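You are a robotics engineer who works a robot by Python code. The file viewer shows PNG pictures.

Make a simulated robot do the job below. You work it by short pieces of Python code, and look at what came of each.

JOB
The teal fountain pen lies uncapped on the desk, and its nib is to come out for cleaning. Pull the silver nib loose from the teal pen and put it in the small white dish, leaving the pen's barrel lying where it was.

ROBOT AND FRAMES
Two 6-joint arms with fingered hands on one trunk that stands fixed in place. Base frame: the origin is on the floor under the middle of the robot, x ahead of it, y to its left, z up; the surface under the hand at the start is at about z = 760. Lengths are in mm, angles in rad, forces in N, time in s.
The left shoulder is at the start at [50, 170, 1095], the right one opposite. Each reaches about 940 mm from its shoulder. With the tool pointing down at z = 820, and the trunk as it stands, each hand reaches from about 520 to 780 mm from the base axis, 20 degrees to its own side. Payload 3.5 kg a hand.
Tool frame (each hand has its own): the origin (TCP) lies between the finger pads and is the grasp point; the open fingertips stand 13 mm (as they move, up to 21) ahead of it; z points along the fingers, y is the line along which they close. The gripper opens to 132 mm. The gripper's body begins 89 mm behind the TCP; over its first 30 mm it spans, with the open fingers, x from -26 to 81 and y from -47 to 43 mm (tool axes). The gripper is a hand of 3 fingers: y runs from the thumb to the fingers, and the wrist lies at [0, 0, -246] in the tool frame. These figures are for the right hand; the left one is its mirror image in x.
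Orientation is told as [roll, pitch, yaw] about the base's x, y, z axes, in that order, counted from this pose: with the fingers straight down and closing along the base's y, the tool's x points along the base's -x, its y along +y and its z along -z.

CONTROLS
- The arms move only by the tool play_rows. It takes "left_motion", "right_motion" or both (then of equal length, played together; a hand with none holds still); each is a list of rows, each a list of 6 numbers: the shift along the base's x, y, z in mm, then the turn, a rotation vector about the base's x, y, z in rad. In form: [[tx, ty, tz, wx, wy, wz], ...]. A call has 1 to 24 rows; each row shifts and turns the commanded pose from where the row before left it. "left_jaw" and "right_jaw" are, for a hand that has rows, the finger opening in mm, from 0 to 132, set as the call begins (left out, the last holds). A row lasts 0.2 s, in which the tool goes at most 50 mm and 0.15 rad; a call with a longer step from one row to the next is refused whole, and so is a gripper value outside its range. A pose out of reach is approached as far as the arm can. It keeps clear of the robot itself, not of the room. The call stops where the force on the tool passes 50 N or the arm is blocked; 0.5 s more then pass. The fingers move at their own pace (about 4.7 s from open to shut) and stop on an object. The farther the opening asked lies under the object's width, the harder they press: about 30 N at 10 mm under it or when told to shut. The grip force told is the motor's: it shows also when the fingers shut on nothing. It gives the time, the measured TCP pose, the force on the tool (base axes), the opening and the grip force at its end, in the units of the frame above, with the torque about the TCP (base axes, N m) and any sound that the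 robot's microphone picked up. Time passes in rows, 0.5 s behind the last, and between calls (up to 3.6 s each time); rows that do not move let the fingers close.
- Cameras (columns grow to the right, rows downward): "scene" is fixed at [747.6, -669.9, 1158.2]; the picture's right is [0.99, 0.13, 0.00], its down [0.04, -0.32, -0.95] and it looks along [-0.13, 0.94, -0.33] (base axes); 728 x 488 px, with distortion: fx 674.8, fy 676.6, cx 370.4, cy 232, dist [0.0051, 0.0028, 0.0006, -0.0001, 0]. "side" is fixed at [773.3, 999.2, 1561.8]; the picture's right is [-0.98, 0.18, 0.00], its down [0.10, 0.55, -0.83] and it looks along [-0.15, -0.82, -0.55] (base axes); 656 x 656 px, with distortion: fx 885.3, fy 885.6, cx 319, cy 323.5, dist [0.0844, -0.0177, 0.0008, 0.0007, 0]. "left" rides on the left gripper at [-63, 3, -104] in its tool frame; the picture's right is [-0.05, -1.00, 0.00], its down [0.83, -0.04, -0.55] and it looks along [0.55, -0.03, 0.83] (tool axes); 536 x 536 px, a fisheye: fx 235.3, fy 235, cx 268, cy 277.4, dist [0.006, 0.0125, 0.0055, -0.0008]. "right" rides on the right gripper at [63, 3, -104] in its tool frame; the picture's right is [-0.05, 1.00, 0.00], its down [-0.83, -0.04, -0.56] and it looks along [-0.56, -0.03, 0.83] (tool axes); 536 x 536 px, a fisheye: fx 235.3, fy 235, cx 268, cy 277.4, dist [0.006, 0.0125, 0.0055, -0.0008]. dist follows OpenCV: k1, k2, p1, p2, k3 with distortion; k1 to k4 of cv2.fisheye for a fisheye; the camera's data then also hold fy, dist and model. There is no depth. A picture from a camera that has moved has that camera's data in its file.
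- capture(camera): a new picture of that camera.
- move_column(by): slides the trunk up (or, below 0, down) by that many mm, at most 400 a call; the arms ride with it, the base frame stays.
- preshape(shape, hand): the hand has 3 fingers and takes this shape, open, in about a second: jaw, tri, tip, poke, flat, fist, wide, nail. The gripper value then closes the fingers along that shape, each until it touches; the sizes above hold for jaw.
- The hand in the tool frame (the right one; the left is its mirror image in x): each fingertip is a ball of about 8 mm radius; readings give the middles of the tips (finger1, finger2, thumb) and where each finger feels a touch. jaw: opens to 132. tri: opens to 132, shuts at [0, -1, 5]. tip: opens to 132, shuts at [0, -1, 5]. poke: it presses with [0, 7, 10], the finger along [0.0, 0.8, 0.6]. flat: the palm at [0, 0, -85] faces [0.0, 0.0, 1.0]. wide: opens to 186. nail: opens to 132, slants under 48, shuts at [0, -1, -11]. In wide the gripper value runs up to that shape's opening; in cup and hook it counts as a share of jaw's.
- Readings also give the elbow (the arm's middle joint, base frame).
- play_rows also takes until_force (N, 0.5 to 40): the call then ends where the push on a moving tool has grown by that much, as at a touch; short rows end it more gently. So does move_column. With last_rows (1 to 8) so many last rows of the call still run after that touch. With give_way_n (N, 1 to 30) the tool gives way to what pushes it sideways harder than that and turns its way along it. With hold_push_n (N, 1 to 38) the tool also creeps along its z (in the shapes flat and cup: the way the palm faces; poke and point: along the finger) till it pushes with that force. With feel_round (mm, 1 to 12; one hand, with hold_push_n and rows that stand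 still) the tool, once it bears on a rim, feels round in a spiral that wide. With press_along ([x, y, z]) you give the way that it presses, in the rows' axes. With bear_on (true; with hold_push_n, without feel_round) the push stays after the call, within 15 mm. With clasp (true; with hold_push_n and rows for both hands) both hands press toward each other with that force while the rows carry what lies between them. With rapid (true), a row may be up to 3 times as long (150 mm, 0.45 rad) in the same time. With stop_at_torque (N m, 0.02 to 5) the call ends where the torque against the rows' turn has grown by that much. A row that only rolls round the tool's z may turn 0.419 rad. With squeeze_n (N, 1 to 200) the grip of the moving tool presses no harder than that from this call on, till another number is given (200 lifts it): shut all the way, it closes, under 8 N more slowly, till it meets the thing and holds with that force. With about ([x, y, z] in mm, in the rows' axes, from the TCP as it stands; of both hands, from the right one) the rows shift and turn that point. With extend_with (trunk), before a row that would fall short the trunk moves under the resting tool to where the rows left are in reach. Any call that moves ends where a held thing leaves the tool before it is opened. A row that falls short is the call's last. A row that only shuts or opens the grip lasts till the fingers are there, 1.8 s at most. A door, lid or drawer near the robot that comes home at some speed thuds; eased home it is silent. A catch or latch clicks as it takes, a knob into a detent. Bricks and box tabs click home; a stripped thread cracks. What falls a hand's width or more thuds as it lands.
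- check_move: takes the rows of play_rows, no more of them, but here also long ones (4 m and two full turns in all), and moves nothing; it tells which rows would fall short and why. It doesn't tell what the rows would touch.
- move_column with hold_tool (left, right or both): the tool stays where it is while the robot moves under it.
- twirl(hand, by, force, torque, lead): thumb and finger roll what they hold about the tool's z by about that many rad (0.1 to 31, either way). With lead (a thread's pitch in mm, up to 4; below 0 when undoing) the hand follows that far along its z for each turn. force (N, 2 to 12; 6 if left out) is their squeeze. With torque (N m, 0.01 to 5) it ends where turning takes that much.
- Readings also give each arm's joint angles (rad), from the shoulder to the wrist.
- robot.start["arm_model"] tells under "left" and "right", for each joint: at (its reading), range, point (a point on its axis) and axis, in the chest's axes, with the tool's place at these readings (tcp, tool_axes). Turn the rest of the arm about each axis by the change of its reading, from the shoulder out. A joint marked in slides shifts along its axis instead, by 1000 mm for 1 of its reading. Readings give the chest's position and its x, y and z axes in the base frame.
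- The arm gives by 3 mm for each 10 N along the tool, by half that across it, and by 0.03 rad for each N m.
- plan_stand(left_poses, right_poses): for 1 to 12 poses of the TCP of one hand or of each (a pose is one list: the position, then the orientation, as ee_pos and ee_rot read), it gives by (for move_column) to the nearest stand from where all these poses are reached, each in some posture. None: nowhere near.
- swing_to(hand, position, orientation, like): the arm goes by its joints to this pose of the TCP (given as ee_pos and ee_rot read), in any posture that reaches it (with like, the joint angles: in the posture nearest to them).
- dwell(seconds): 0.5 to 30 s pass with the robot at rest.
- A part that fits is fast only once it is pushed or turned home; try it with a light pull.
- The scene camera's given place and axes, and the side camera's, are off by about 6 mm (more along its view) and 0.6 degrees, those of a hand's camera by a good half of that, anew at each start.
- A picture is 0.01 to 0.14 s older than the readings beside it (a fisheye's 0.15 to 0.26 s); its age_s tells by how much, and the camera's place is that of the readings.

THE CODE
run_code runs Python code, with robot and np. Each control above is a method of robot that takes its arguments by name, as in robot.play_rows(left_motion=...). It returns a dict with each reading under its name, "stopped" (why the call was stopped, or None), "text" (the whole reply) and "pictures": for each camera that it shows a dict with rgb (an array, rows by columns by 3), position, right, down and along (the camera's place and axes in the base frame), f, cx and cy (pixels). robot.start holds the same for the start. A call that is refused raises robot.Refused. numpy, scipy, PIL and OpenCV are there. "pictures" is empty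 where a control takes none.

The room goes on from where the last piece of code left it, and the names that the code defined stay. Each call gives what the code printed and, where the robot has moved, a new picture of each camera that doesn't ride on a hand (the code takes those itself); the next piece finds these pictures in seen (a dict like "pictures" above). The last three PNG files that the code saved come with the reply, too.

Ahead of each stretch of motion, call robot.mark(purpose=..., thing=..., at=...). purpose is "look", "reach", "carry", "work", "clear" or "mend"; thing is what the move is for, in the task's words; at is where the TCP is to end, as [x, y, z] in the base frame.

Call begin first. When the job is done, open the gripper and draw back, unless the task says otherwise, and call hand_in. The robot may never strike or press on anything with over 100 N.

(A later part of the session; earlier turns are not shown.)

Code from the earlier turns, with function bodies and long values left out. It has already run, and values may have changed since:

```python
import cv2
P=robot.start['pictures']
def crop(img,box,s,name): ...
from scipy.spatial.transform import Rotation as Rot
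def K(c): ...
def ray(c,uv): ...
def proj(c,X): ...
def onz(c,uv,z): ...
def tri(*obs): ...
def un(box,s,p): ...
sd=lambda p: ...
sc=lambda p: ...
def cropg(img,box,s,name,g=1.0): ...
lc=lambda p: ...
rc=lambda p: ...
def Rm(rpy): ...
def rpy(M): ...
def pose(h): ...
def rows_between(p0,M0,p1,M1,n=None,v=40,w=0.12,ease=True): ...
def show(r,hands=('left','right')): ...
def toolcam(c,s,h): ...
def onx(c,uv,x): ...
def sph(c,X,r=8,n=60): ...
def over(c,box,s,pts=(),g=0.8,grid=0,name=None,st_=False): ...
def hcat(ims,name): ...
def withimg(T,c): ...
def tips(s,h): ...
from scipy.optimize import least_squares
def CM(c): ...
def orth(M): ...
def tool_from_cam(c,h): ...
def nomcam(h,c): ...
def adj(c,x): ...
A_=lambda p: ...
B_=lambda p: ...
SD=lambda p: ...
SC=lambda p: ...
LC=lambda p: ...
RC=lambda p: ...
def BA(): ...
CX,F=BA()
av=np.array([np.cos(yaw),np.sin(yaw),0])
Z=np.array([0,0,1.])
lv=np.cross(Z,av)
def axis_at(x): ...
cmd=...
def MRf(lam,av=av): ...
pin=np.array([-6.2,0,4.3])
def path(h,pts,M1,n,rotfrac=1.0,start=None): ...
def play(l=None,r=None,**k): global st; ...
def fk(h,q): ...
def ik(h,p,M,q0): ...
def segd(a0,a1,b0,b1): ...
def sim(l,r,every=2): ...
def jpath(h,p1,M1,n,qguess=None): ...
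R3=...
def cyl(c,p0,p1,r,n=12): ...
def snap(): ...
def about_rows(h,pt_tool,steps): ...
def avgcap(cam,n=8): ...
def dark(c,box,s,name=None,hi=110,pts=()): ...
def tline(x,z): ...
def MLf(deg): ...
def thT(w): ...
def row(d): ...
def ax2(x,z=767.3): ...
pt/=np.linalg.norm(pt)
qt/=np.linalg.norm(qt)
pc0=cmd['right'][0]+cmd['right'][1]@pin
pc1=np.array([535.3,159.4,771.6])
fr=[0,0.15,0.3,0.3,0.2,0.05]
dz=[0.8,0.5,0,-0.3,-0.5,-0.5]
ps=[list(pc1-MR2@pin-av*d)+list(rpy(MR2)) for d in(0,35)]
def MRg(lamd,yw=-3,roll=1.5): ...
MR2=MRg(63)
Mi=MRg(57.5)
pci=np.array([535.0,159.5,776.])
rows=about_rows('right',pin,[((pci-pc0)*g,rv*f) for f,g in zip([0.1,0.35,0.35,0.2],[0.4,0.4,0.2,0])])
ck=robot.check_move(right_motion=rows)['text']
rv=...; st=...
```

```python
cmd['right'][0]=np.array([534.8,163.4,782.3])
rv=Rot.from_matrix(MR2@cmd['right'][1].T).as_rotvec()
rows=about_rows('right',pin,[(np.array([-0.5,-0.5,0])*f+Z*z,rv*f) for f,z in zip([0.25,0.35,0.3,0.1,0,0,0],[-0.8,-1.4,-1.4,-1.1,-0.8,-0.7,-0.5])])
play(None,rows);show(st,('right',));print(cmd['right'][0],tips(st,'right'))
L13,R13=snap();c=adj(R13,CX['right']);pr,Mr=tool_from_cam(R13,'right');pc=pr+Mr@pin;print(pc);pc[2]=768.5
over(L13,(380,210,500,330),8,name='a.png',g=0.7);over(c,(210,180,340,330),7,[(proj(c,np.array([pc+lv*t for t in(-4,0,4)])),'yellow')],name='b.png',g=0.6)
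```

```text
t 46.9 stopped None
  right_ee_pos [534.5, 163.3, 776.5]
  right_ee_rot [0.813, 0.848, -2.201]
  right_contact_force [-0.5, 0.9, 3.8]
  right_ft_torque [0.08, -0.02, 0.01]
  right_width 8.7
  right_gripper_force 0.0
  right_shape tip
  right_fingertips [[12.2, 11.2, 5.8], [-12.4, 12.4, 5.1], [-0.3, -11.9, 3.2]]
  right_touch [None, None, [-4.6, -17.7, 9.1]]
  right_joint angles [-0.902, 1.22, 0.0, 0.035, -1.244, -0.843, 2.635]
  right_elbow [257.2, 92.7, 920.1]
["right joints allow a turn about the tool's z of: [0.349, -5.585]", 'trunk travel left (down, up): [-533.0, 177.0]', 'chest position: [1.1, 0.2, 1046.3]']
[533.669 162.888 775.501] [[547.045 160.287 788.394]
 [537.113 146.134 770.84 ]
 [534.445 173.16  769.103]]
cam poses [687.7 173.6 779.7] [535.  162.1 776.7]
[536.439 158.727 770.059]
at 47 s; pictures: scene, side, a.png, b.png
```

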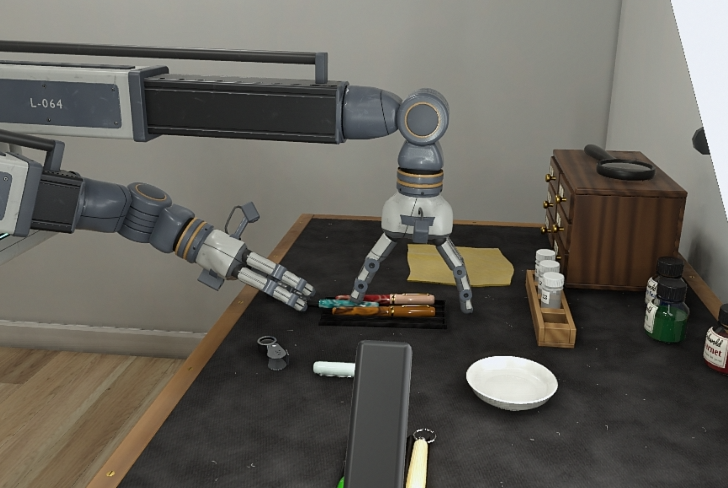

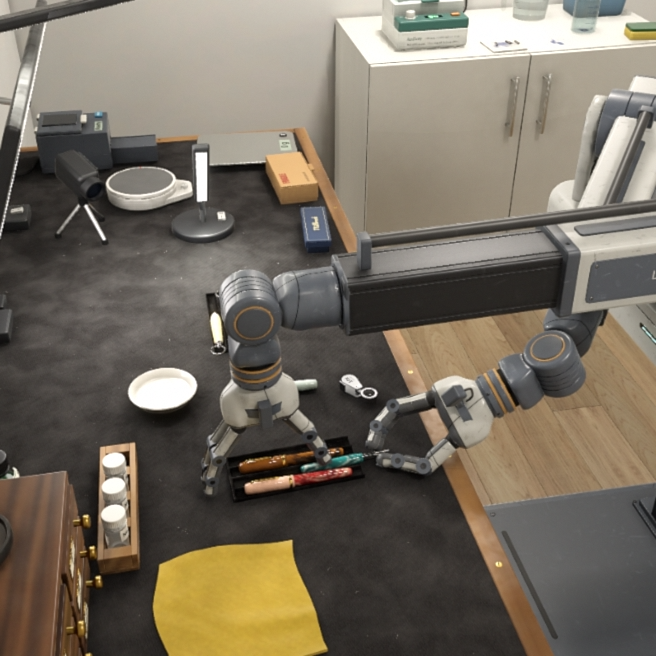

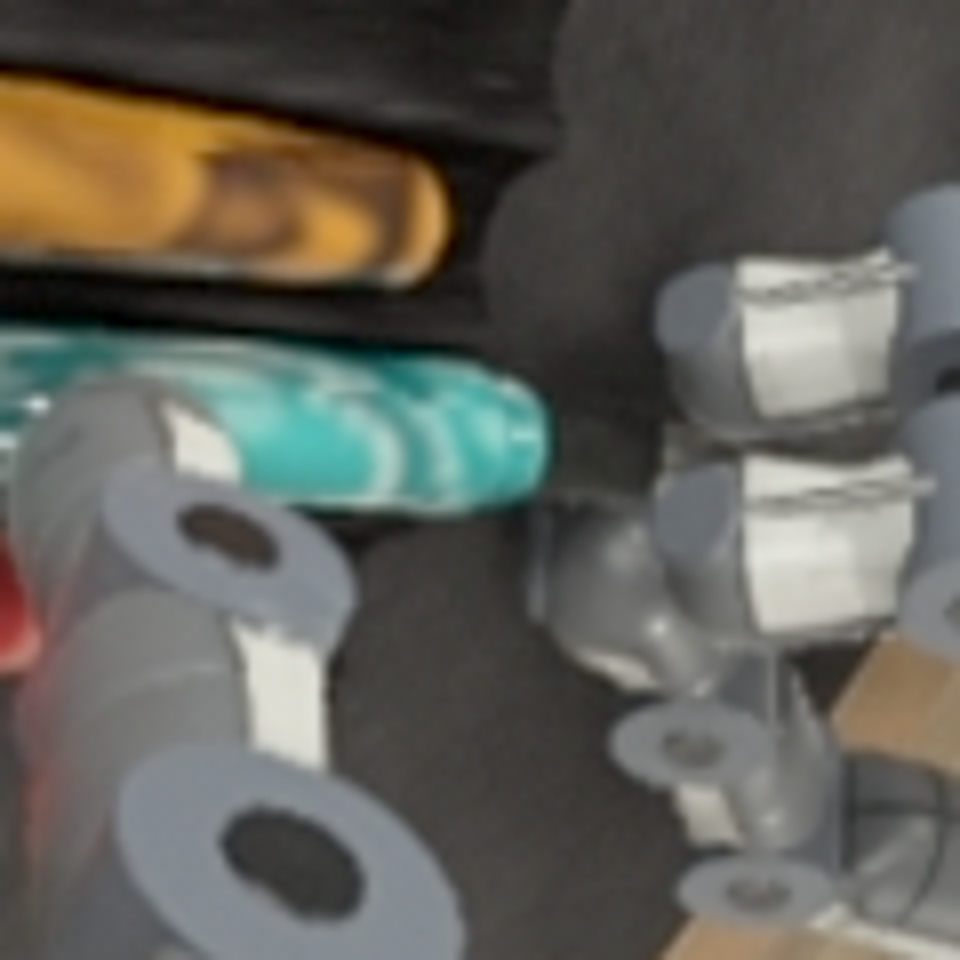

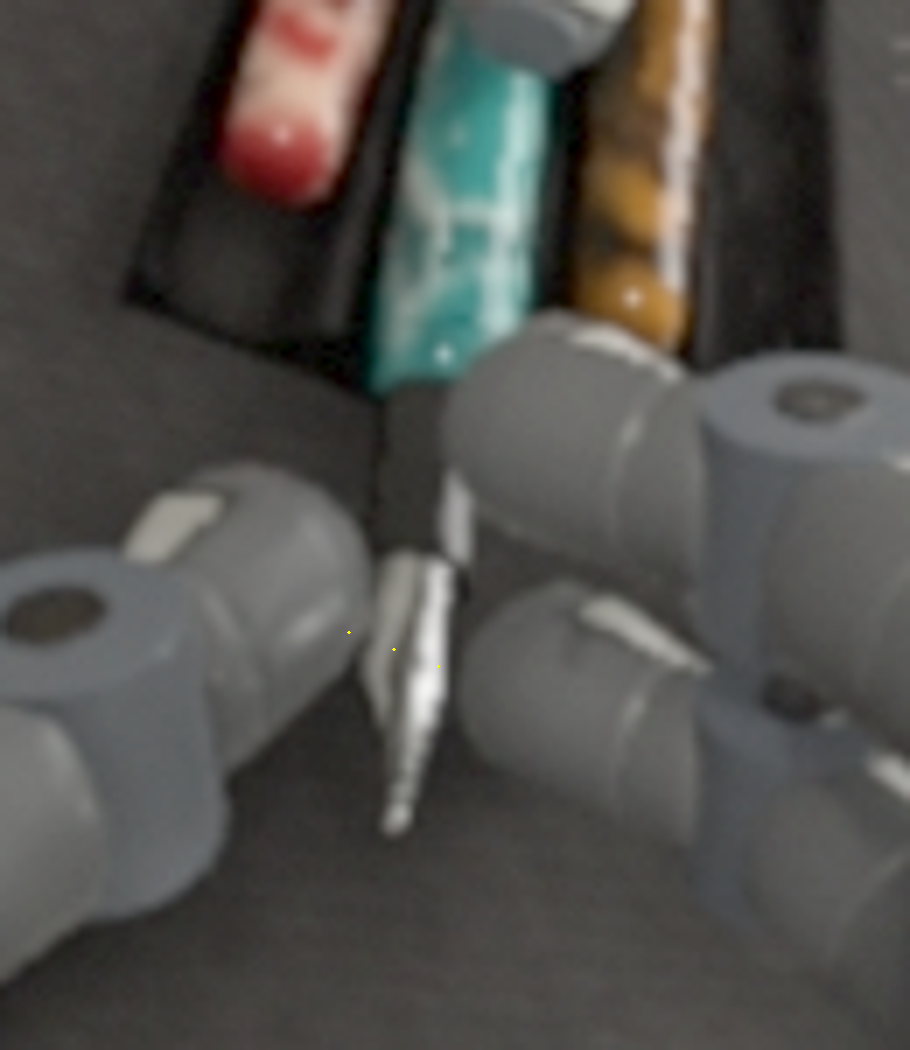

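```python
play(None,[row([0,-0.2,-0.9])]);print(st['right_contact_force'],st.get('right_touch'))
play(None,[[0.]*6]*3,right_jaw=0,squeeze_n=15);show(st);print(tips(st,'right'))
def touches(h):
    p,M=pose(h);return [None if t is None else (p+M@np.array(t)).round(1) for t in st.get(h+'_touch',[])]
print(touches('right'))
L14,R14=snap()
over(L14,(380,210,500,330),8,name='a.png',g=0.7);over(R14,(210,180,340,330),7,name='b.png',g=0.6)
```

```text
[0.4, 1.6, 8.4] [None, None, [-4.8, -16.7, 9.7]]
t 49.0 stopped None
  left_ee_pos [686.5, 172.8, 779.8]
  left_ee_rot [-0.039, -0.002, -1.49]
  left_contact_force [-0.3, -1.5, 13.3]
  left_mean force [1.04, -0.85, 12.96]
  left_still pressing with 14
  left_ft_torque [-0.09, 1.04, 0.1]
  left_width 130.8
  left_gripper_force 0.0
  left_shape tip
  left_fingertips [[-12.3, 73.1, 5.3], [12.8, 73.3, 5.5], [0.4, -76.6, 4.0]]
  left_touch [None, None, [-0.2, -79.0, 10.0]]
  left_joint angles [0.005, 1.543, 0.0, 0.227, 0.007, -1.581, 0.075]
  left_elbow [597.0, 173.8, 1030.6]
  right_ee_pos [535.2, 162.4, 774.7]
  right_ee_rot [0.818, 0.846, -2.197]
  right_contact_force [0.1, 2.0, 1.5]
  right_mean force [0.08, 2.16, 4.24]
  right_ft_torque [-0.05, -0.02, 0.01]
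  right_width 1.5
  right_gripper_force 15.1
  right_shape tip
  right_fingertips [[12.5, 1.0, 1.8], [-11.9, 10.2, 5.6], [-0.5, -6.0, 3.4]]
  right_touch [None, [-10.9, 5.5, 7.0], [-1.0, -0.8, 2.5]]
  right_joint angles [-0.902, 1.215, 0.0, 0.037, -1.248, -0.843, 2.637]
  right_elbow [259.5, 93.0, 920.5]
["right joints allow a turn about the tool's z of: [0.349, -5.585]", 'trunk travel left (down, up): [-533.0, 177.0]', 'chest position: [1.2, 0.3, 1046.2]']
[[541.895 168.248 783.726]
 [537.952 147.332 768.188]
 [536.633 167.147 769.882]]
[None, array([538.5, 151.8, 766. ]), array([536.9, 162.5, 772.4])]
cam poses [687.9 173.2 779.2] [533.5 162.8 774.7]
at 49 s; pictures: scene, side, a.png, b.png
```

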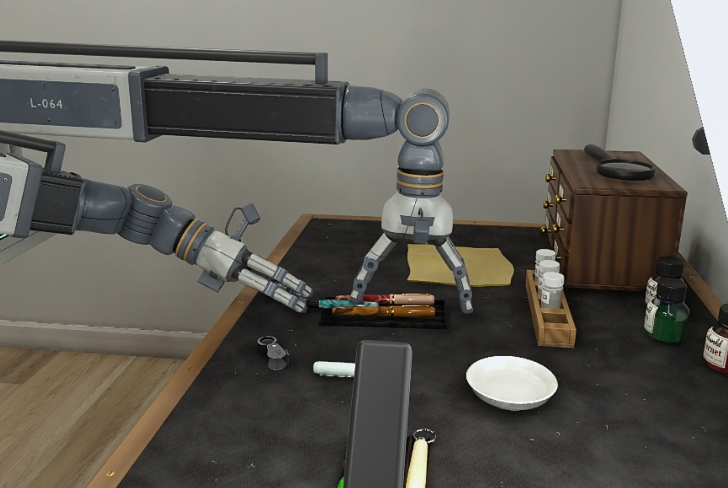

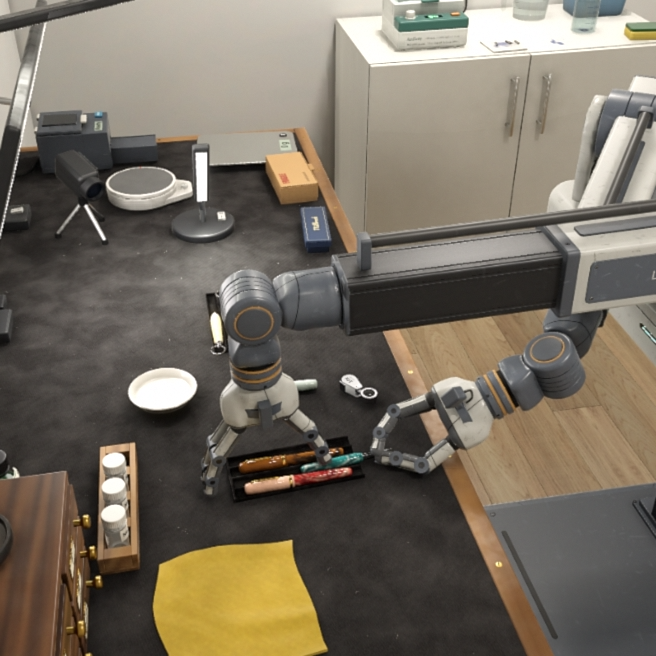

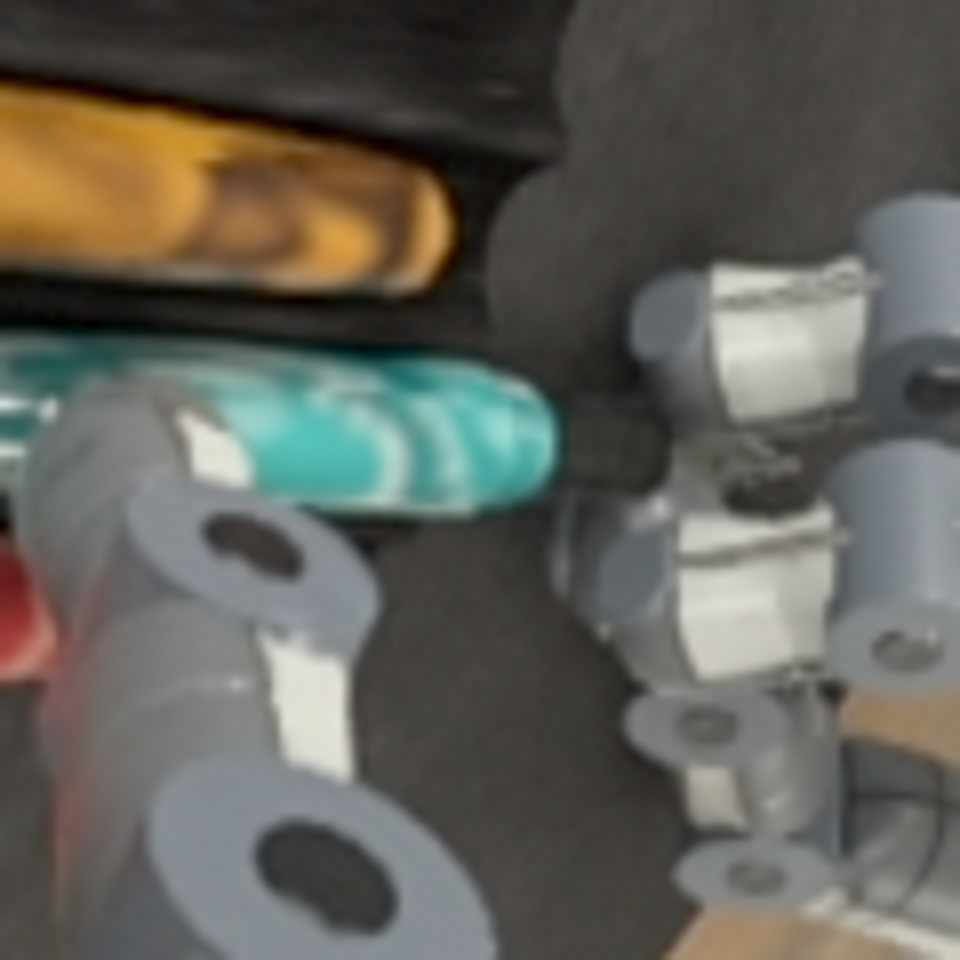

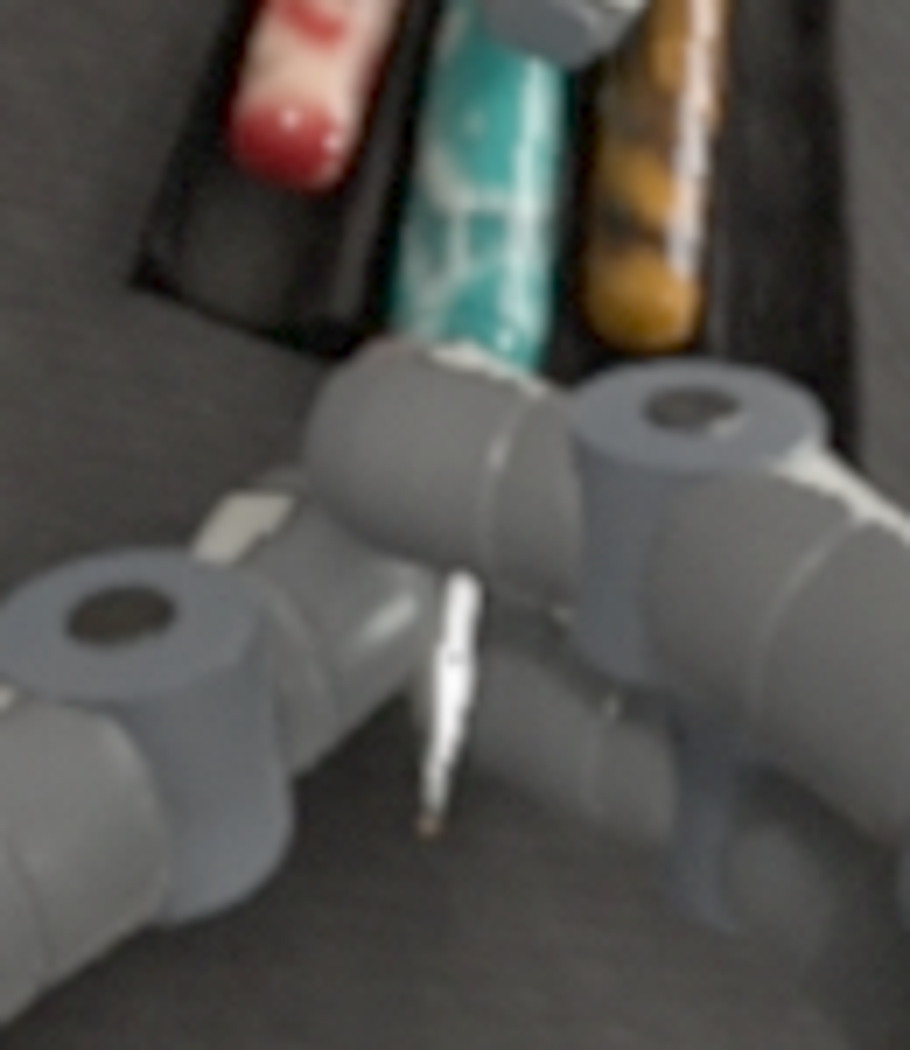

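```python
robot.mark(purpose='work',thing="silver nib",at=[float(x) for x in (cmd['right'][0]-av*28).round()])
play(None,[row(-av*1.2)]*8,until_force=22);show(st);print(tips(st,'right'),touches('right'))
L15,R15=snap()
over(L15,(380,210,500,330),8,name='a.png',g=0.7);over(R15,(210,180,340,330),7,name='b.png',g=0.6)
```

```text
t 51.0 stopped None
  left_ee_pos [686.4, 173.1, 780.0]
  left_ee_rot [-0.039, -0.002, -1.491]
  left_contact_force [0.2, -0.9, 13.3]
  left_still pressing with 14
  left_ft_torque [-0.09, 1.06, 0.04]
  left_width 131.3
  left_gripper_force 0.2
  left_shape tip
  left_fingertips [[-12.3, 73.1, 5.3], [12.8, 73.3, 5.5], [0.6, -74.6, 3.9]]
  left_touch [None, None, [0.3, -76.2, 10.0]]
  left_joint angles [0.005, 1.543, 0.0, 0.227, 0.005, -1.583, 0.073]
  left_elbow [595.3, 172.2, 1031.8]
  right_ee_pos [525.4, 162.1, 773.9]
  right_ee_rot [0.816, 0.845, -2.201]
  right_contact_force [-0.3, 1.6, 1.0]
  right_ft_torque [-0.01, -0.03, 0.01]
  right_width 0.2
  right_gripper_force 7.7
  right_shape tip
  right_fingertips [[12.3, 2.7, 3.0], [-11.9, 10.2, 5.6], [-0.5, -6.0, 3.4]]
  right_touch [None, [-10.1, 5.0, 5.0], [-1.7, -1.0, 3.6]]
  right_joint angles [-0.918, 1.211, 0.0, 0.03, -1.248, -0.853, 2.649]
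  right_elbow [249.4, 90.2, 921.8]
["right joints allow a turn about the tool's z of: [0.349, -5.585]", 'trunk travel left (down, up): [-533.0, 177.0]', 'chest position: [1.1, 0.2, 1046.2]', 'heard: pop']
[[533.51  166.371 783.041]
 [528.103 147.025 767.384]
 [526.837 166.844 769.079]] [None, array([527.1, 152.4, 766.5]), array([527.7, 162. , 770.5])]
cam poses [687.8 173.4 779.5] [524.8 161.1 775.3]
at 51 s; pictures: scene, side, a.png, b.png
```

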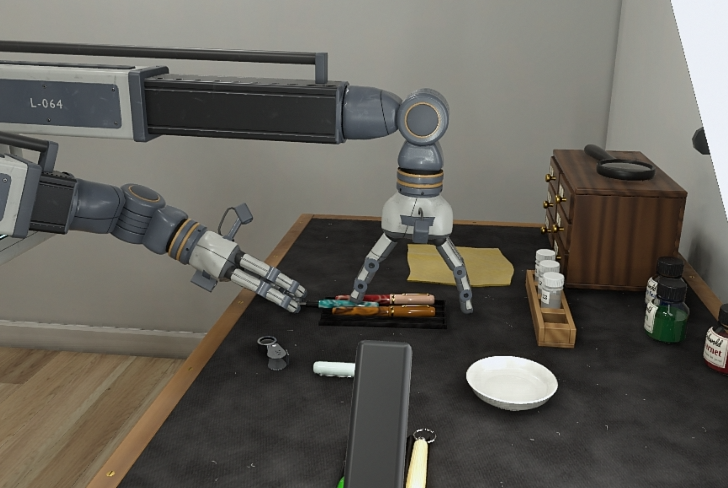

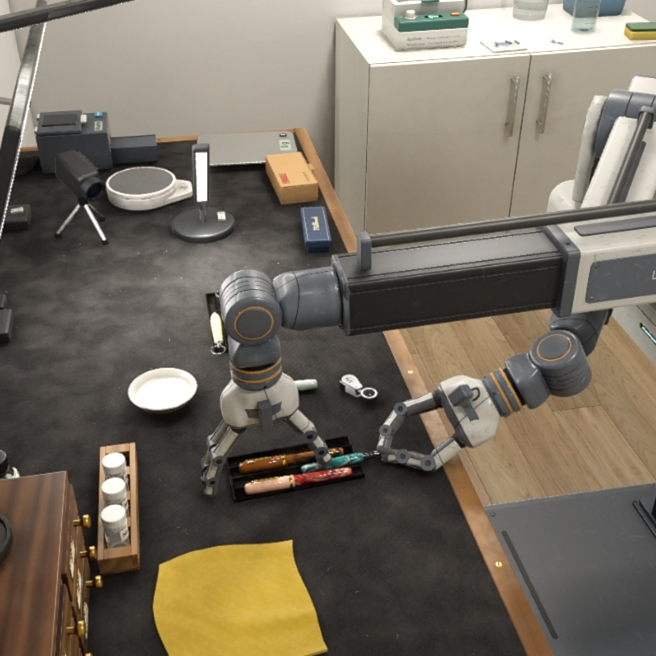

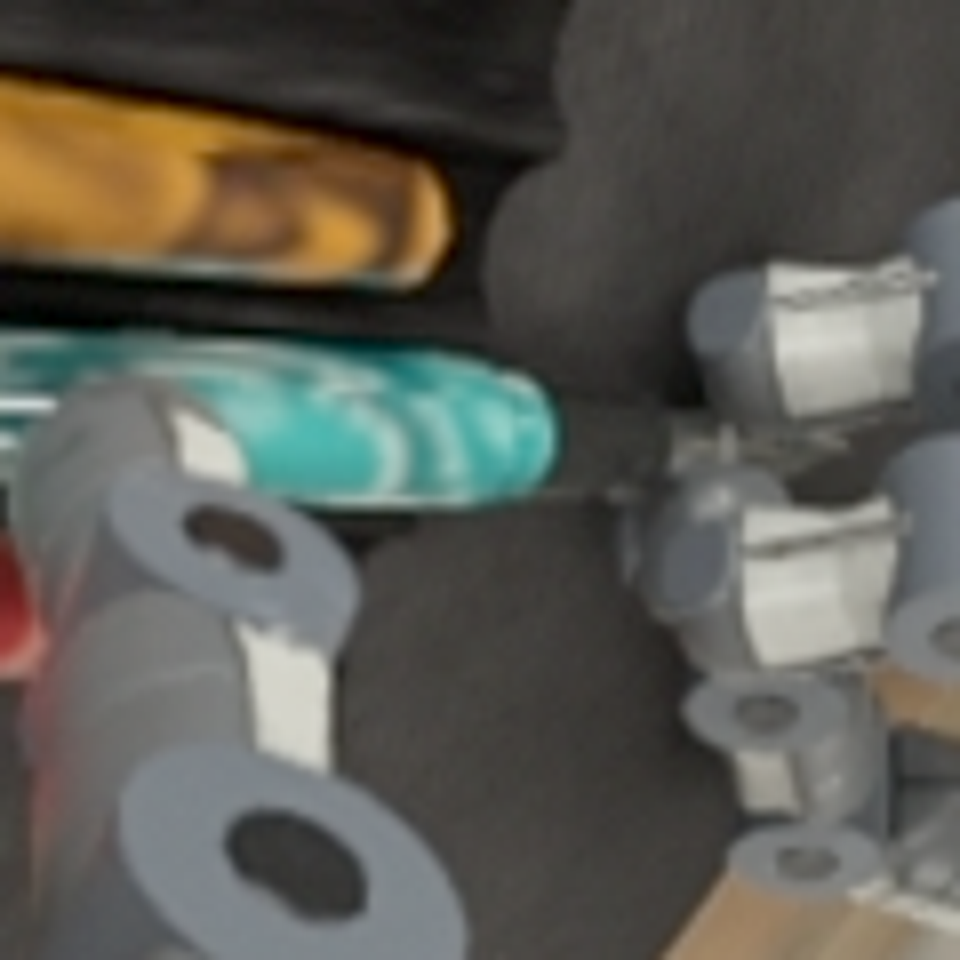

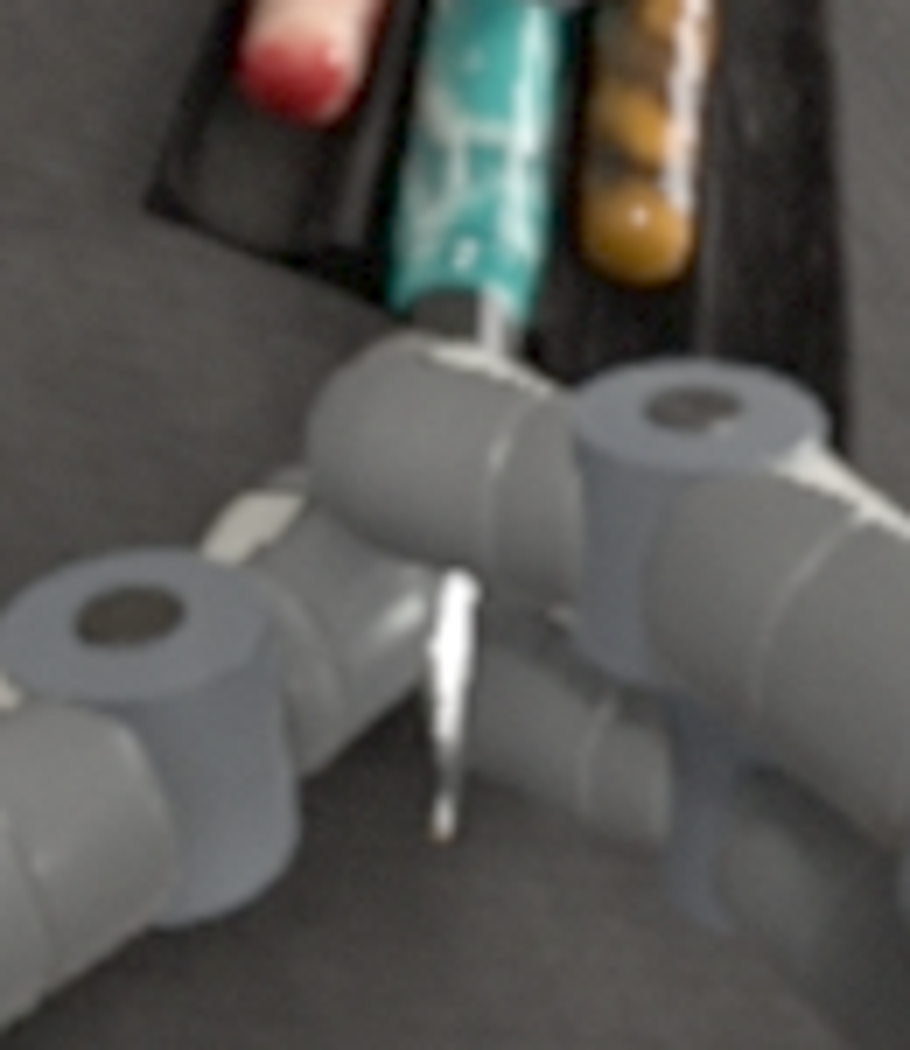

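```python
play(None,[row(-av*1.5+Z*0.5),row(-av*2.5+Z*0.4)]+[row(-av*3)]*4+[row(-av*2)]);show(st);print(tips(st,'right'),touches('right'))
L16,R16=snap();D16=avgcap('side');S16=avgcap('scene')
over(L16,(400,210,520,330),8,name='a.png',g=0.6);over(R16,(210,180,340,330),7,name='b.png',g=0.6)
hcat([over(D16,(345,435,405,480),11,g=0.6),over(S16,(265,280,325,325),11,g=0.6)],'c.png')
```

```text
t 52.7 stopped None
  left_ee_pos [686.4, 173.1, 779.9]
  left_ee_rot [-0.039, -0.002, -1.491]
  left_contact_force [0.7, -0.1, 12.6]
  left_still pressing with 14
  left_ft_torque [-0.07, 1.01, 0.03]
  left_width 131.3
  left_gripper_force 0.0
  left_shape tip
  left_fingertips [[-12.3, 73.1, 5.3], [12.8, 73.3, 5.5], [0.6, -74.6, 3.9]]
  left_touch [None, None, [0.2, -76.8, 11.3]]
  left_joint angles [0.005, 1.543, 0.0, 0.227, 0.005, -1.583, 0.072]
  left_elbow [595.3, 172.2, 1031.8]
  right_ee_pos [506.9, 159.8, 773.7]
  right_ee_rot [0.817, 0.845, -2.199]
  right_contact_force [-0.1, -0.3, 0.5]
  right_ft_torque [-0.03, -0.03, -0.03]
  right_width 0.2
  right_gripper_force 6.9
  right_shape tip
  right_fingertips [[12.6, 2.9, 4.1], [-12.1, 9.3, 4.4], [-0.4, -7.7, 3.1]]
  right_touch [None, [-9.8, 5.5, 7.6], [-2.5, -0.8, 4.6]]
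  right_joint angles [-0.951, 1.201, 0.0, 0.019, -1.255, -0.881, 2.676]
  right_elbow [235.5, 84.8, 925.8]
["right joints allow a turn about the tool's z of: [0.349, -5.585]", 'trunk travel left (down, up): [-533.0, 177.0]', 'chest position: [1.1, 0.2, 1046.3]']
[[516.143 164.062 782.665]
 [508.269 145.395 767.151]
 [507.709 166.035 768.266]] [None, array([511.1, 149.8, 765.6]), array([509.8, 159.1, 769.4])]
cam poses [687.8 173.5 779.4] [505.9 159.7 775.6]
at 53 s; pictures: scene, side, a.png, b.png, c.png
```

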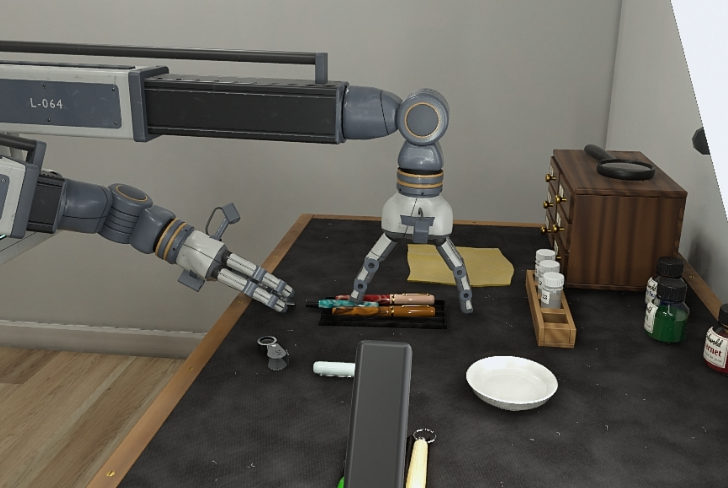

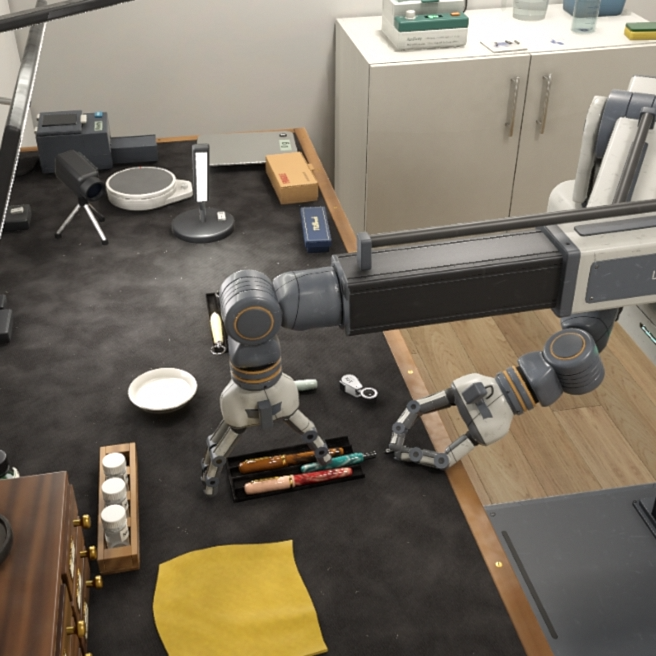

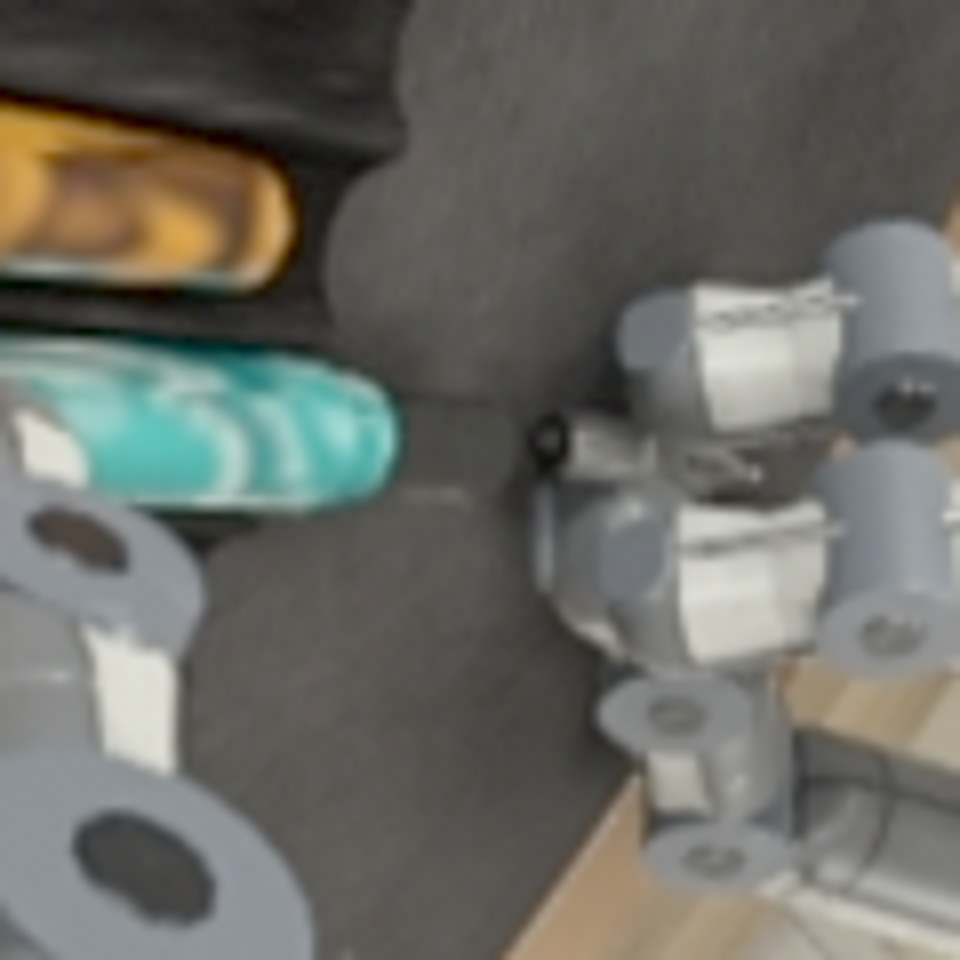

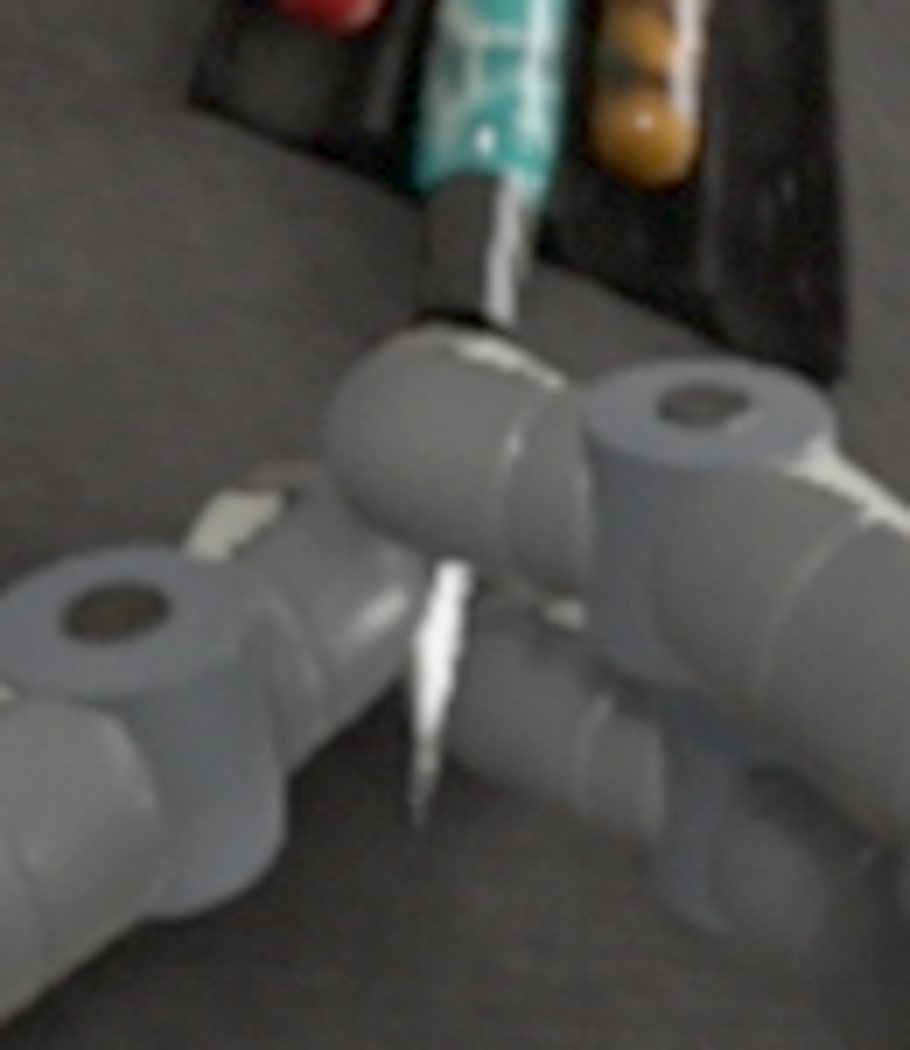

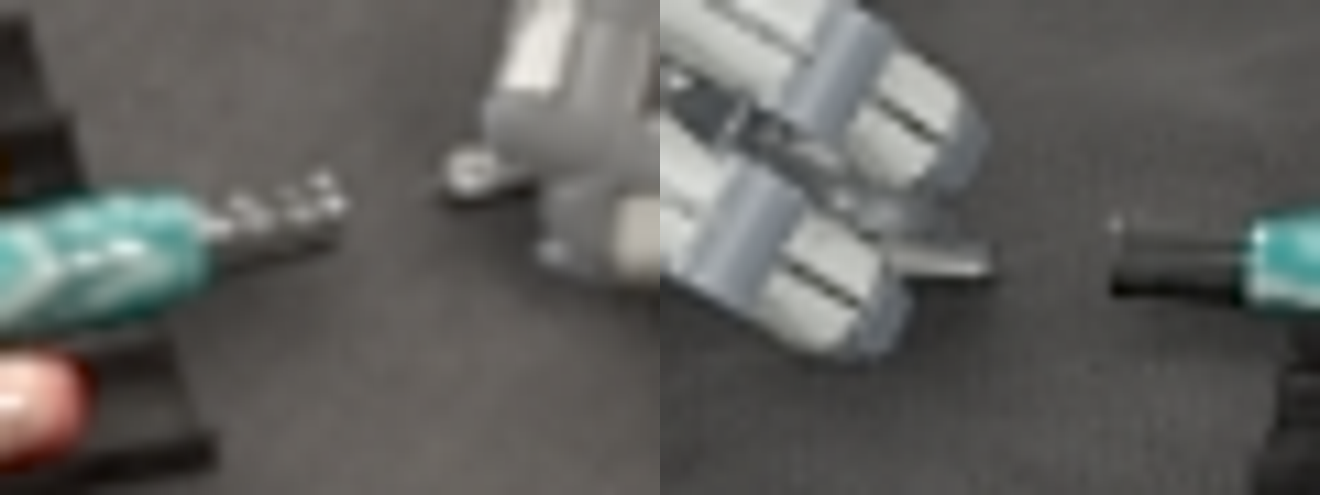

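```python
def dishfit():
    obs=[]
    for c0,cn,box in[(P['scene'],'scene',(455,345,570,420)),(P['side'],'side',(118,360,208,420)),(R3,'right',(375,118,440,186))]:
        g=c0['rgb'][box[1]:box[3],box[0]:box[2]].mean(2);m=(g>150).astype(np.uint8)
        cs,_=cv2.findContours(m,cv2.RETR_EXTERNAL,cv2.CHAIN_APPROX_NONE);k=max(cs,key=cv2.contourArea)[:,0]+box[:2];obs.append((adj(c0,CX[cn]),k[::3].astype(float),box))
    t=np.linspace(0,2*np.pi,600)
    circ=lambda x:np.c_[x[0]+x[3]*np.cos(t),x[1]+x[3]*np.sin(t),np.full(600,x[2])]
    res=lambda x:np.concatenate([np.linalg.norm(k[:,None]-proj(c,circ(x))[None],axis=2).min(1) for c,k,_ in obs])
    s=least_squares(res,[809,-23,777,47],loss='cauchy');print(s.x,np.median(s.fun))
    hcat([over(c,b,5,[(proj(c,circ(s.x)[::15]),'red')],g=1.8) for c,k,b in obs],'a.png');return s.x
dish=dishfit()
MD=MRg(42,yw=-10)
pD=np.array([dish[0]-2,dish[1],790])-MD@pin
p0=cmd['right'][0]
def timed(h,pts,M1,ts,tr,start=None):
    p0,M0=start or cmd[h]; Pp=np.array([p0]+[np.array(p,float) for p in pts]); s=np.r_[0,np.cumsum(np.linalg.norm(np.diff(Pp,axis=0),axis=1))]; s/=s[-1]
    from scipy.interpolate import PchipInterpolator
    f=PchipInterpolator(s,Pp);rv=Rot.from_matrix(M1@M0.T).as_rotvec()
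    t=np.r_[0,np.cumsum(ts)]/np.sum(ts);u=np.array(tr)/np.sum(tr)
    return [list(map(float,np.r_[f(t[i+1])-f(t[i]),rv*u[i]])) for i in range(len(ts))]
ts=[4,9,14,19,23,26,28,28,28,28,28,28,26,23,19,14,9,4]
rr=timed('right',[p0+[3,-2,17],p0+[25,-20,30],[600,80,812],[740,0,820],pD+[-10,3,12],pD],MD,ts,[0,0,0,0,0,.3,.6,1,1,1,1,1,1,1,1,.8,.5,.2])
cmd['left']=[np.array([687.4,172.3,775.5]),MLf(-0.5)]
MP=MLf(10);pP=tline(531,786)+lv*0.6-MP@thT(132)
lr=timed('left',[cmd['left'][0]+Z*16,cmd['left'][0]+Z*25-av*15,pP+av*15+Z*5,pP],MP,[2,3,3,3,3,3,4,5,7,9,10,11,11,10,9,7,4,2],[0,0,0,0,0,.3,.6,1,1,1,1,1,1,1,1,.8,.5,.2])
sim(lr,rr,1)
p,M=cmd['left']
for w in lr: p=p+w[:3];M=Rot.from_rotvec(w[3:]).as_matrix()@M;print((p+M@thT(132)).round(1),end=' ')
print(robot.check_move(left_motion=lr,right_motion=rr)['text'])
```

```text
[809.267 -21.117 778.482  47.938] 0.40794949202926134
0 L [ 0.22 -1.54  0.07] R [506. 160. 780.] [-0.952  1.208  0.017 -1.247 -0.878  2.668] gap 137.0
1 L [ 0.22 -1.55  0.07] R [508. 159. 790.] [-0.946  1.228  0.013 -1.232 -0.88   2.641] gap 131.0
2 L [ 0.22 -1.55  0.07] R [515. 154. 799.] [-0.926  1.248  0.01  -1.218 -0.868  2.609] gap 126.0
3 L [ 0.22 -1.56  0.07] R [531. 141. 806.] [-0.874  1.262  0.008 -1.206 -0.827  2.567] gap 126.0
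4 L [ 0.22 -1.56  0.07] R [549. 125. 808.] [-0.815  1.268  0.007 -1.199 -0.777  2.532] gap 130.0
5 L [ 0.22 -1.56  0.07] R [569. 106. 810.] [-0.746  1.279  0.008 -1.167 -0.724  2.471] gap 135.0
6 L [ 0.21 -1.55  0.07] R [592.  86. 811.] [-0.673  1.297  0.013 -1.101 -0.676  2.379] gap 140.0
7 L [ 0.2  -1.54  0.07] R [616.  69. 813.] [-0.605  1.325  0.024 -0.994 -0.651  2.251] gap 143.0
8 L [ 0.19 -1.53  0.07] R [641.  52. 815.] [-0.54   1.354  0.038 -0.879 -0.639  2.117] gap 148.0
9 L [ 0.18 -1.51  0.08] R [666.  36. 817.] [-0.48   1.382  0.055 -0.767 -0.64   1.987] gap 153.0
10 L [ 0.17 -1.5   0.08] R [692.  21. 819.] [-0.427  1.407  0.076 -0.664 -0.653  1.87 ] gap 159.0
11 L [ 0.15 -1.48  0.08] R [719.   8. 820.] [-0.382  1.43   0.1   -0.576 -0.677  1.771] gap 164.0
12 L [ 0.14 -1.47  0.08] R [744.  -1. 820.] [-0.348  1.449  0.125 -0.507 -0.708  1.695] gap 167.0
13 L [ 0.12 -1.45  0.09] R [769.  -8. 817.] [-0.322  1.461  0.152 -0.456 -0.74   1.641] gap 168.0
14 L [ 0.11 -1.43  0.09] R [788. -12. 813.] [-0.303  1.468  0.175 -0.418 -0.773  1.605] gap 173.0
15 L [ 0.1  -1.41  0.09] R [800. -15. 808.] [-0.292  1.471  0.191 -0.394 -0.798  1.584] gap 179.0
16 L [ 0.09 -1.4   0.09] R [806. -17. 800.] [-0.286  1.465  0.2   -0.384 -0.808  1.576] gap 184.0
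17 L [ 0.09 -1.39  0.09] R [809. -18. 797.] [-0.284  1.462  0.204 -0.38  -0.811  1.574] gap 186.0
[612.8 166.7 774.7] [612.8 166.7 778.1] [612.8 166.7 781.3] [612.8 166.7 784.1] [612.8 166.7 786.7] [612.8 166.7 788.4] [611.1 166.6 790.2] [606.7 166.2 791.7] [599.2 165.7 793.2] [591.1 165.  793.9] [581.8 164.1 794.5] [571.1 163.1 794.9] [560.4 162.1 794.8] [550.8 161.3 794.1] [542.5 160.6 792.6] [536.3 160.1 789.4] [532.7 159.8 787.1] [531.  159.7 786. ] every row is in reach
left fingertips at the last pose, as now bent (base frame): [[678.0, 159.0, 809.0], [676.0, 182.0, 809.0], [532.0, 160.0, 784.0]]
right fingertips at the last pose, as now bent (base frame): [[821.0, -16.0, 801.0], [807.0, -32.0, 789.0], [809.0, -13.0, 792.0]]
at 53 s; pictures: scene, side, a.png
```

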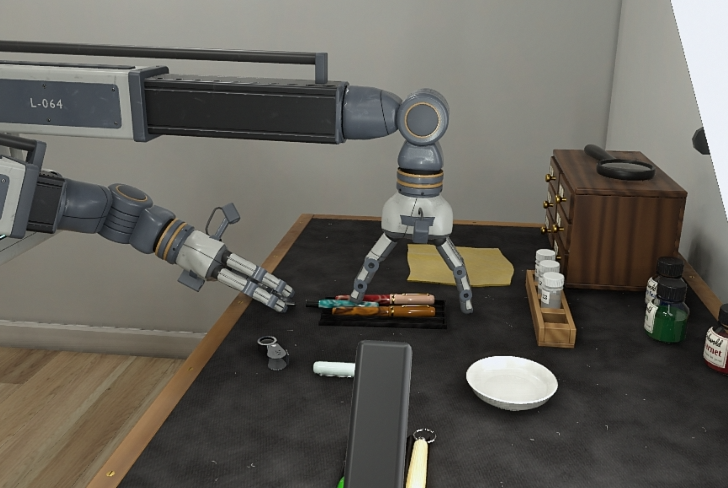

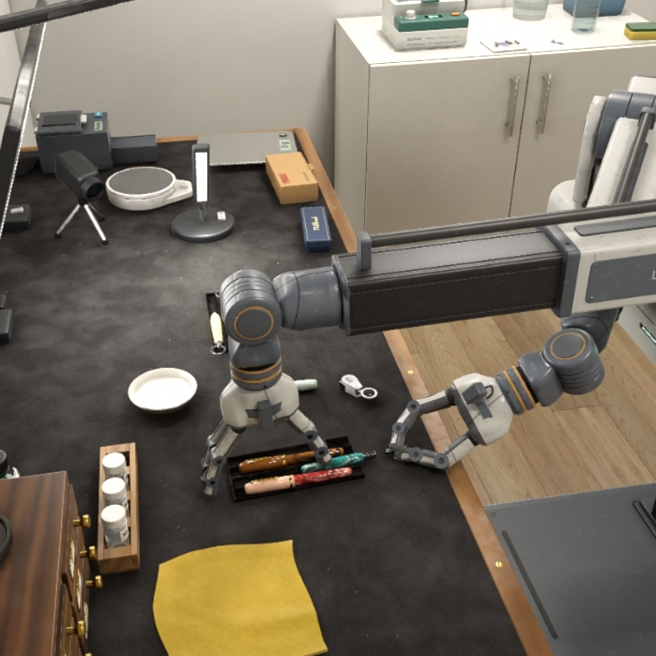

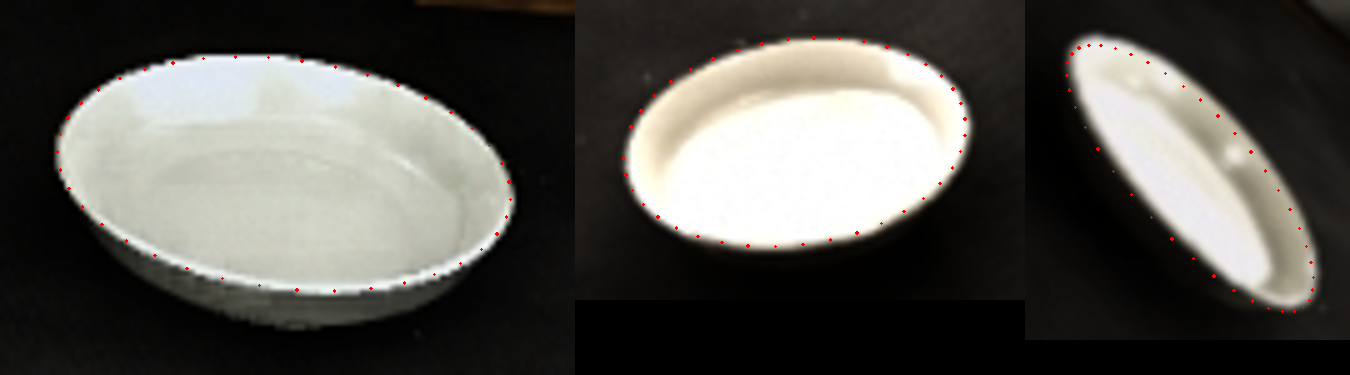

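```python
robot.mark(purpose='carry',thing="silver nib",at=[float(x) for x in (pD-Z*16).round()])
play(lr,rr);show(st);print(cmd['left'][0],cmd['right'][0],tips(st,'right'),tips(st,'left'))
L17,R17=snap();S17=avgcap('scene');D17=avgcap('side')
over(L17,(280,190,500,330),5,name='a.png',g=0.6);over(R17,(150,150,400,380),4,name='b.png',g=1.2)
hcat([over(D17,(118,350,228,420),6,g=1.2),over(S17,(455,330,570,420),6,g=1.2)],'c.png')
```

```text
t 57.3 stopped None
  left_ee_pos [604.4, 166.7, 801.4]
  left_ee_rot [0.172, -0.004, -1.493]
  left_contact_force [-0.3, 0.4, -0.3]
  left_ft_torque [0.01, 0.01, -0.01]
  left_width 130.3
  left_gripper_force 0.0
  left_shape tip
  left_fingertips [[-12.3, 73.1, 5.3], [12.8, 73.3, 5.5], [0.6, -74.6, 3.9]]
  left_joint angles [-0.014, 1.571, 0.0, 0.091, -0.012, -1.396, 0.091]
  left_elbow [462.6, 162.5, 1045.3]
  right_ee_pos [809.3, -18.6, 796.4]
  right_ee_rot [0.464, 0.589, -2.543]
  right_contact_force [0.3, 0.1, 0.0]
  right_ft_torque [0.02, -0.01, -0.05]
  right_width 0.2
  right_gripper_force 6.8
  right_shape tip
  right_fingertips [[12.6, 2.9, 4.1], [-12.1, 9.3, 4.4], [-0.4, -7.7, 3.1]]
  right_touch [None, [-9.8, 3.6, 4.9], [-1.2, -0.3, 3.9]]
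  right_joint angles [-0.283, 1.466, 0.0, 0.204, -0.379, -0.813, 1.567]
  right_elbow [549.4, -23.8, 989.8]
["left joints allow a turn about the tool's z of: [2.967, -2.793]", "right joints allow a turn about the tool's z of: [1.396, -4.538]", 'trunk travel left (down, up): [-533.0, 177.0]', 'chest position: [0.5, -0.6, 1045.0]']
[603.754 165.184 802.731] [808.676 -17.868 796.662] [[821.538 -15.613 801.43 ]
 [806.68  -32.838 789.867]
 [808.781 -12.298 791.007]] [[678.062 160.134 808.739]
 [676.341 185.175 808.475]
 [531.747 161.572 784.787]]
cam poses [603.7 164.8 800.1] [809.6 -17.8 795.1]
at 57 s; pictures: scene, side, a.png, b.png, c.png
```

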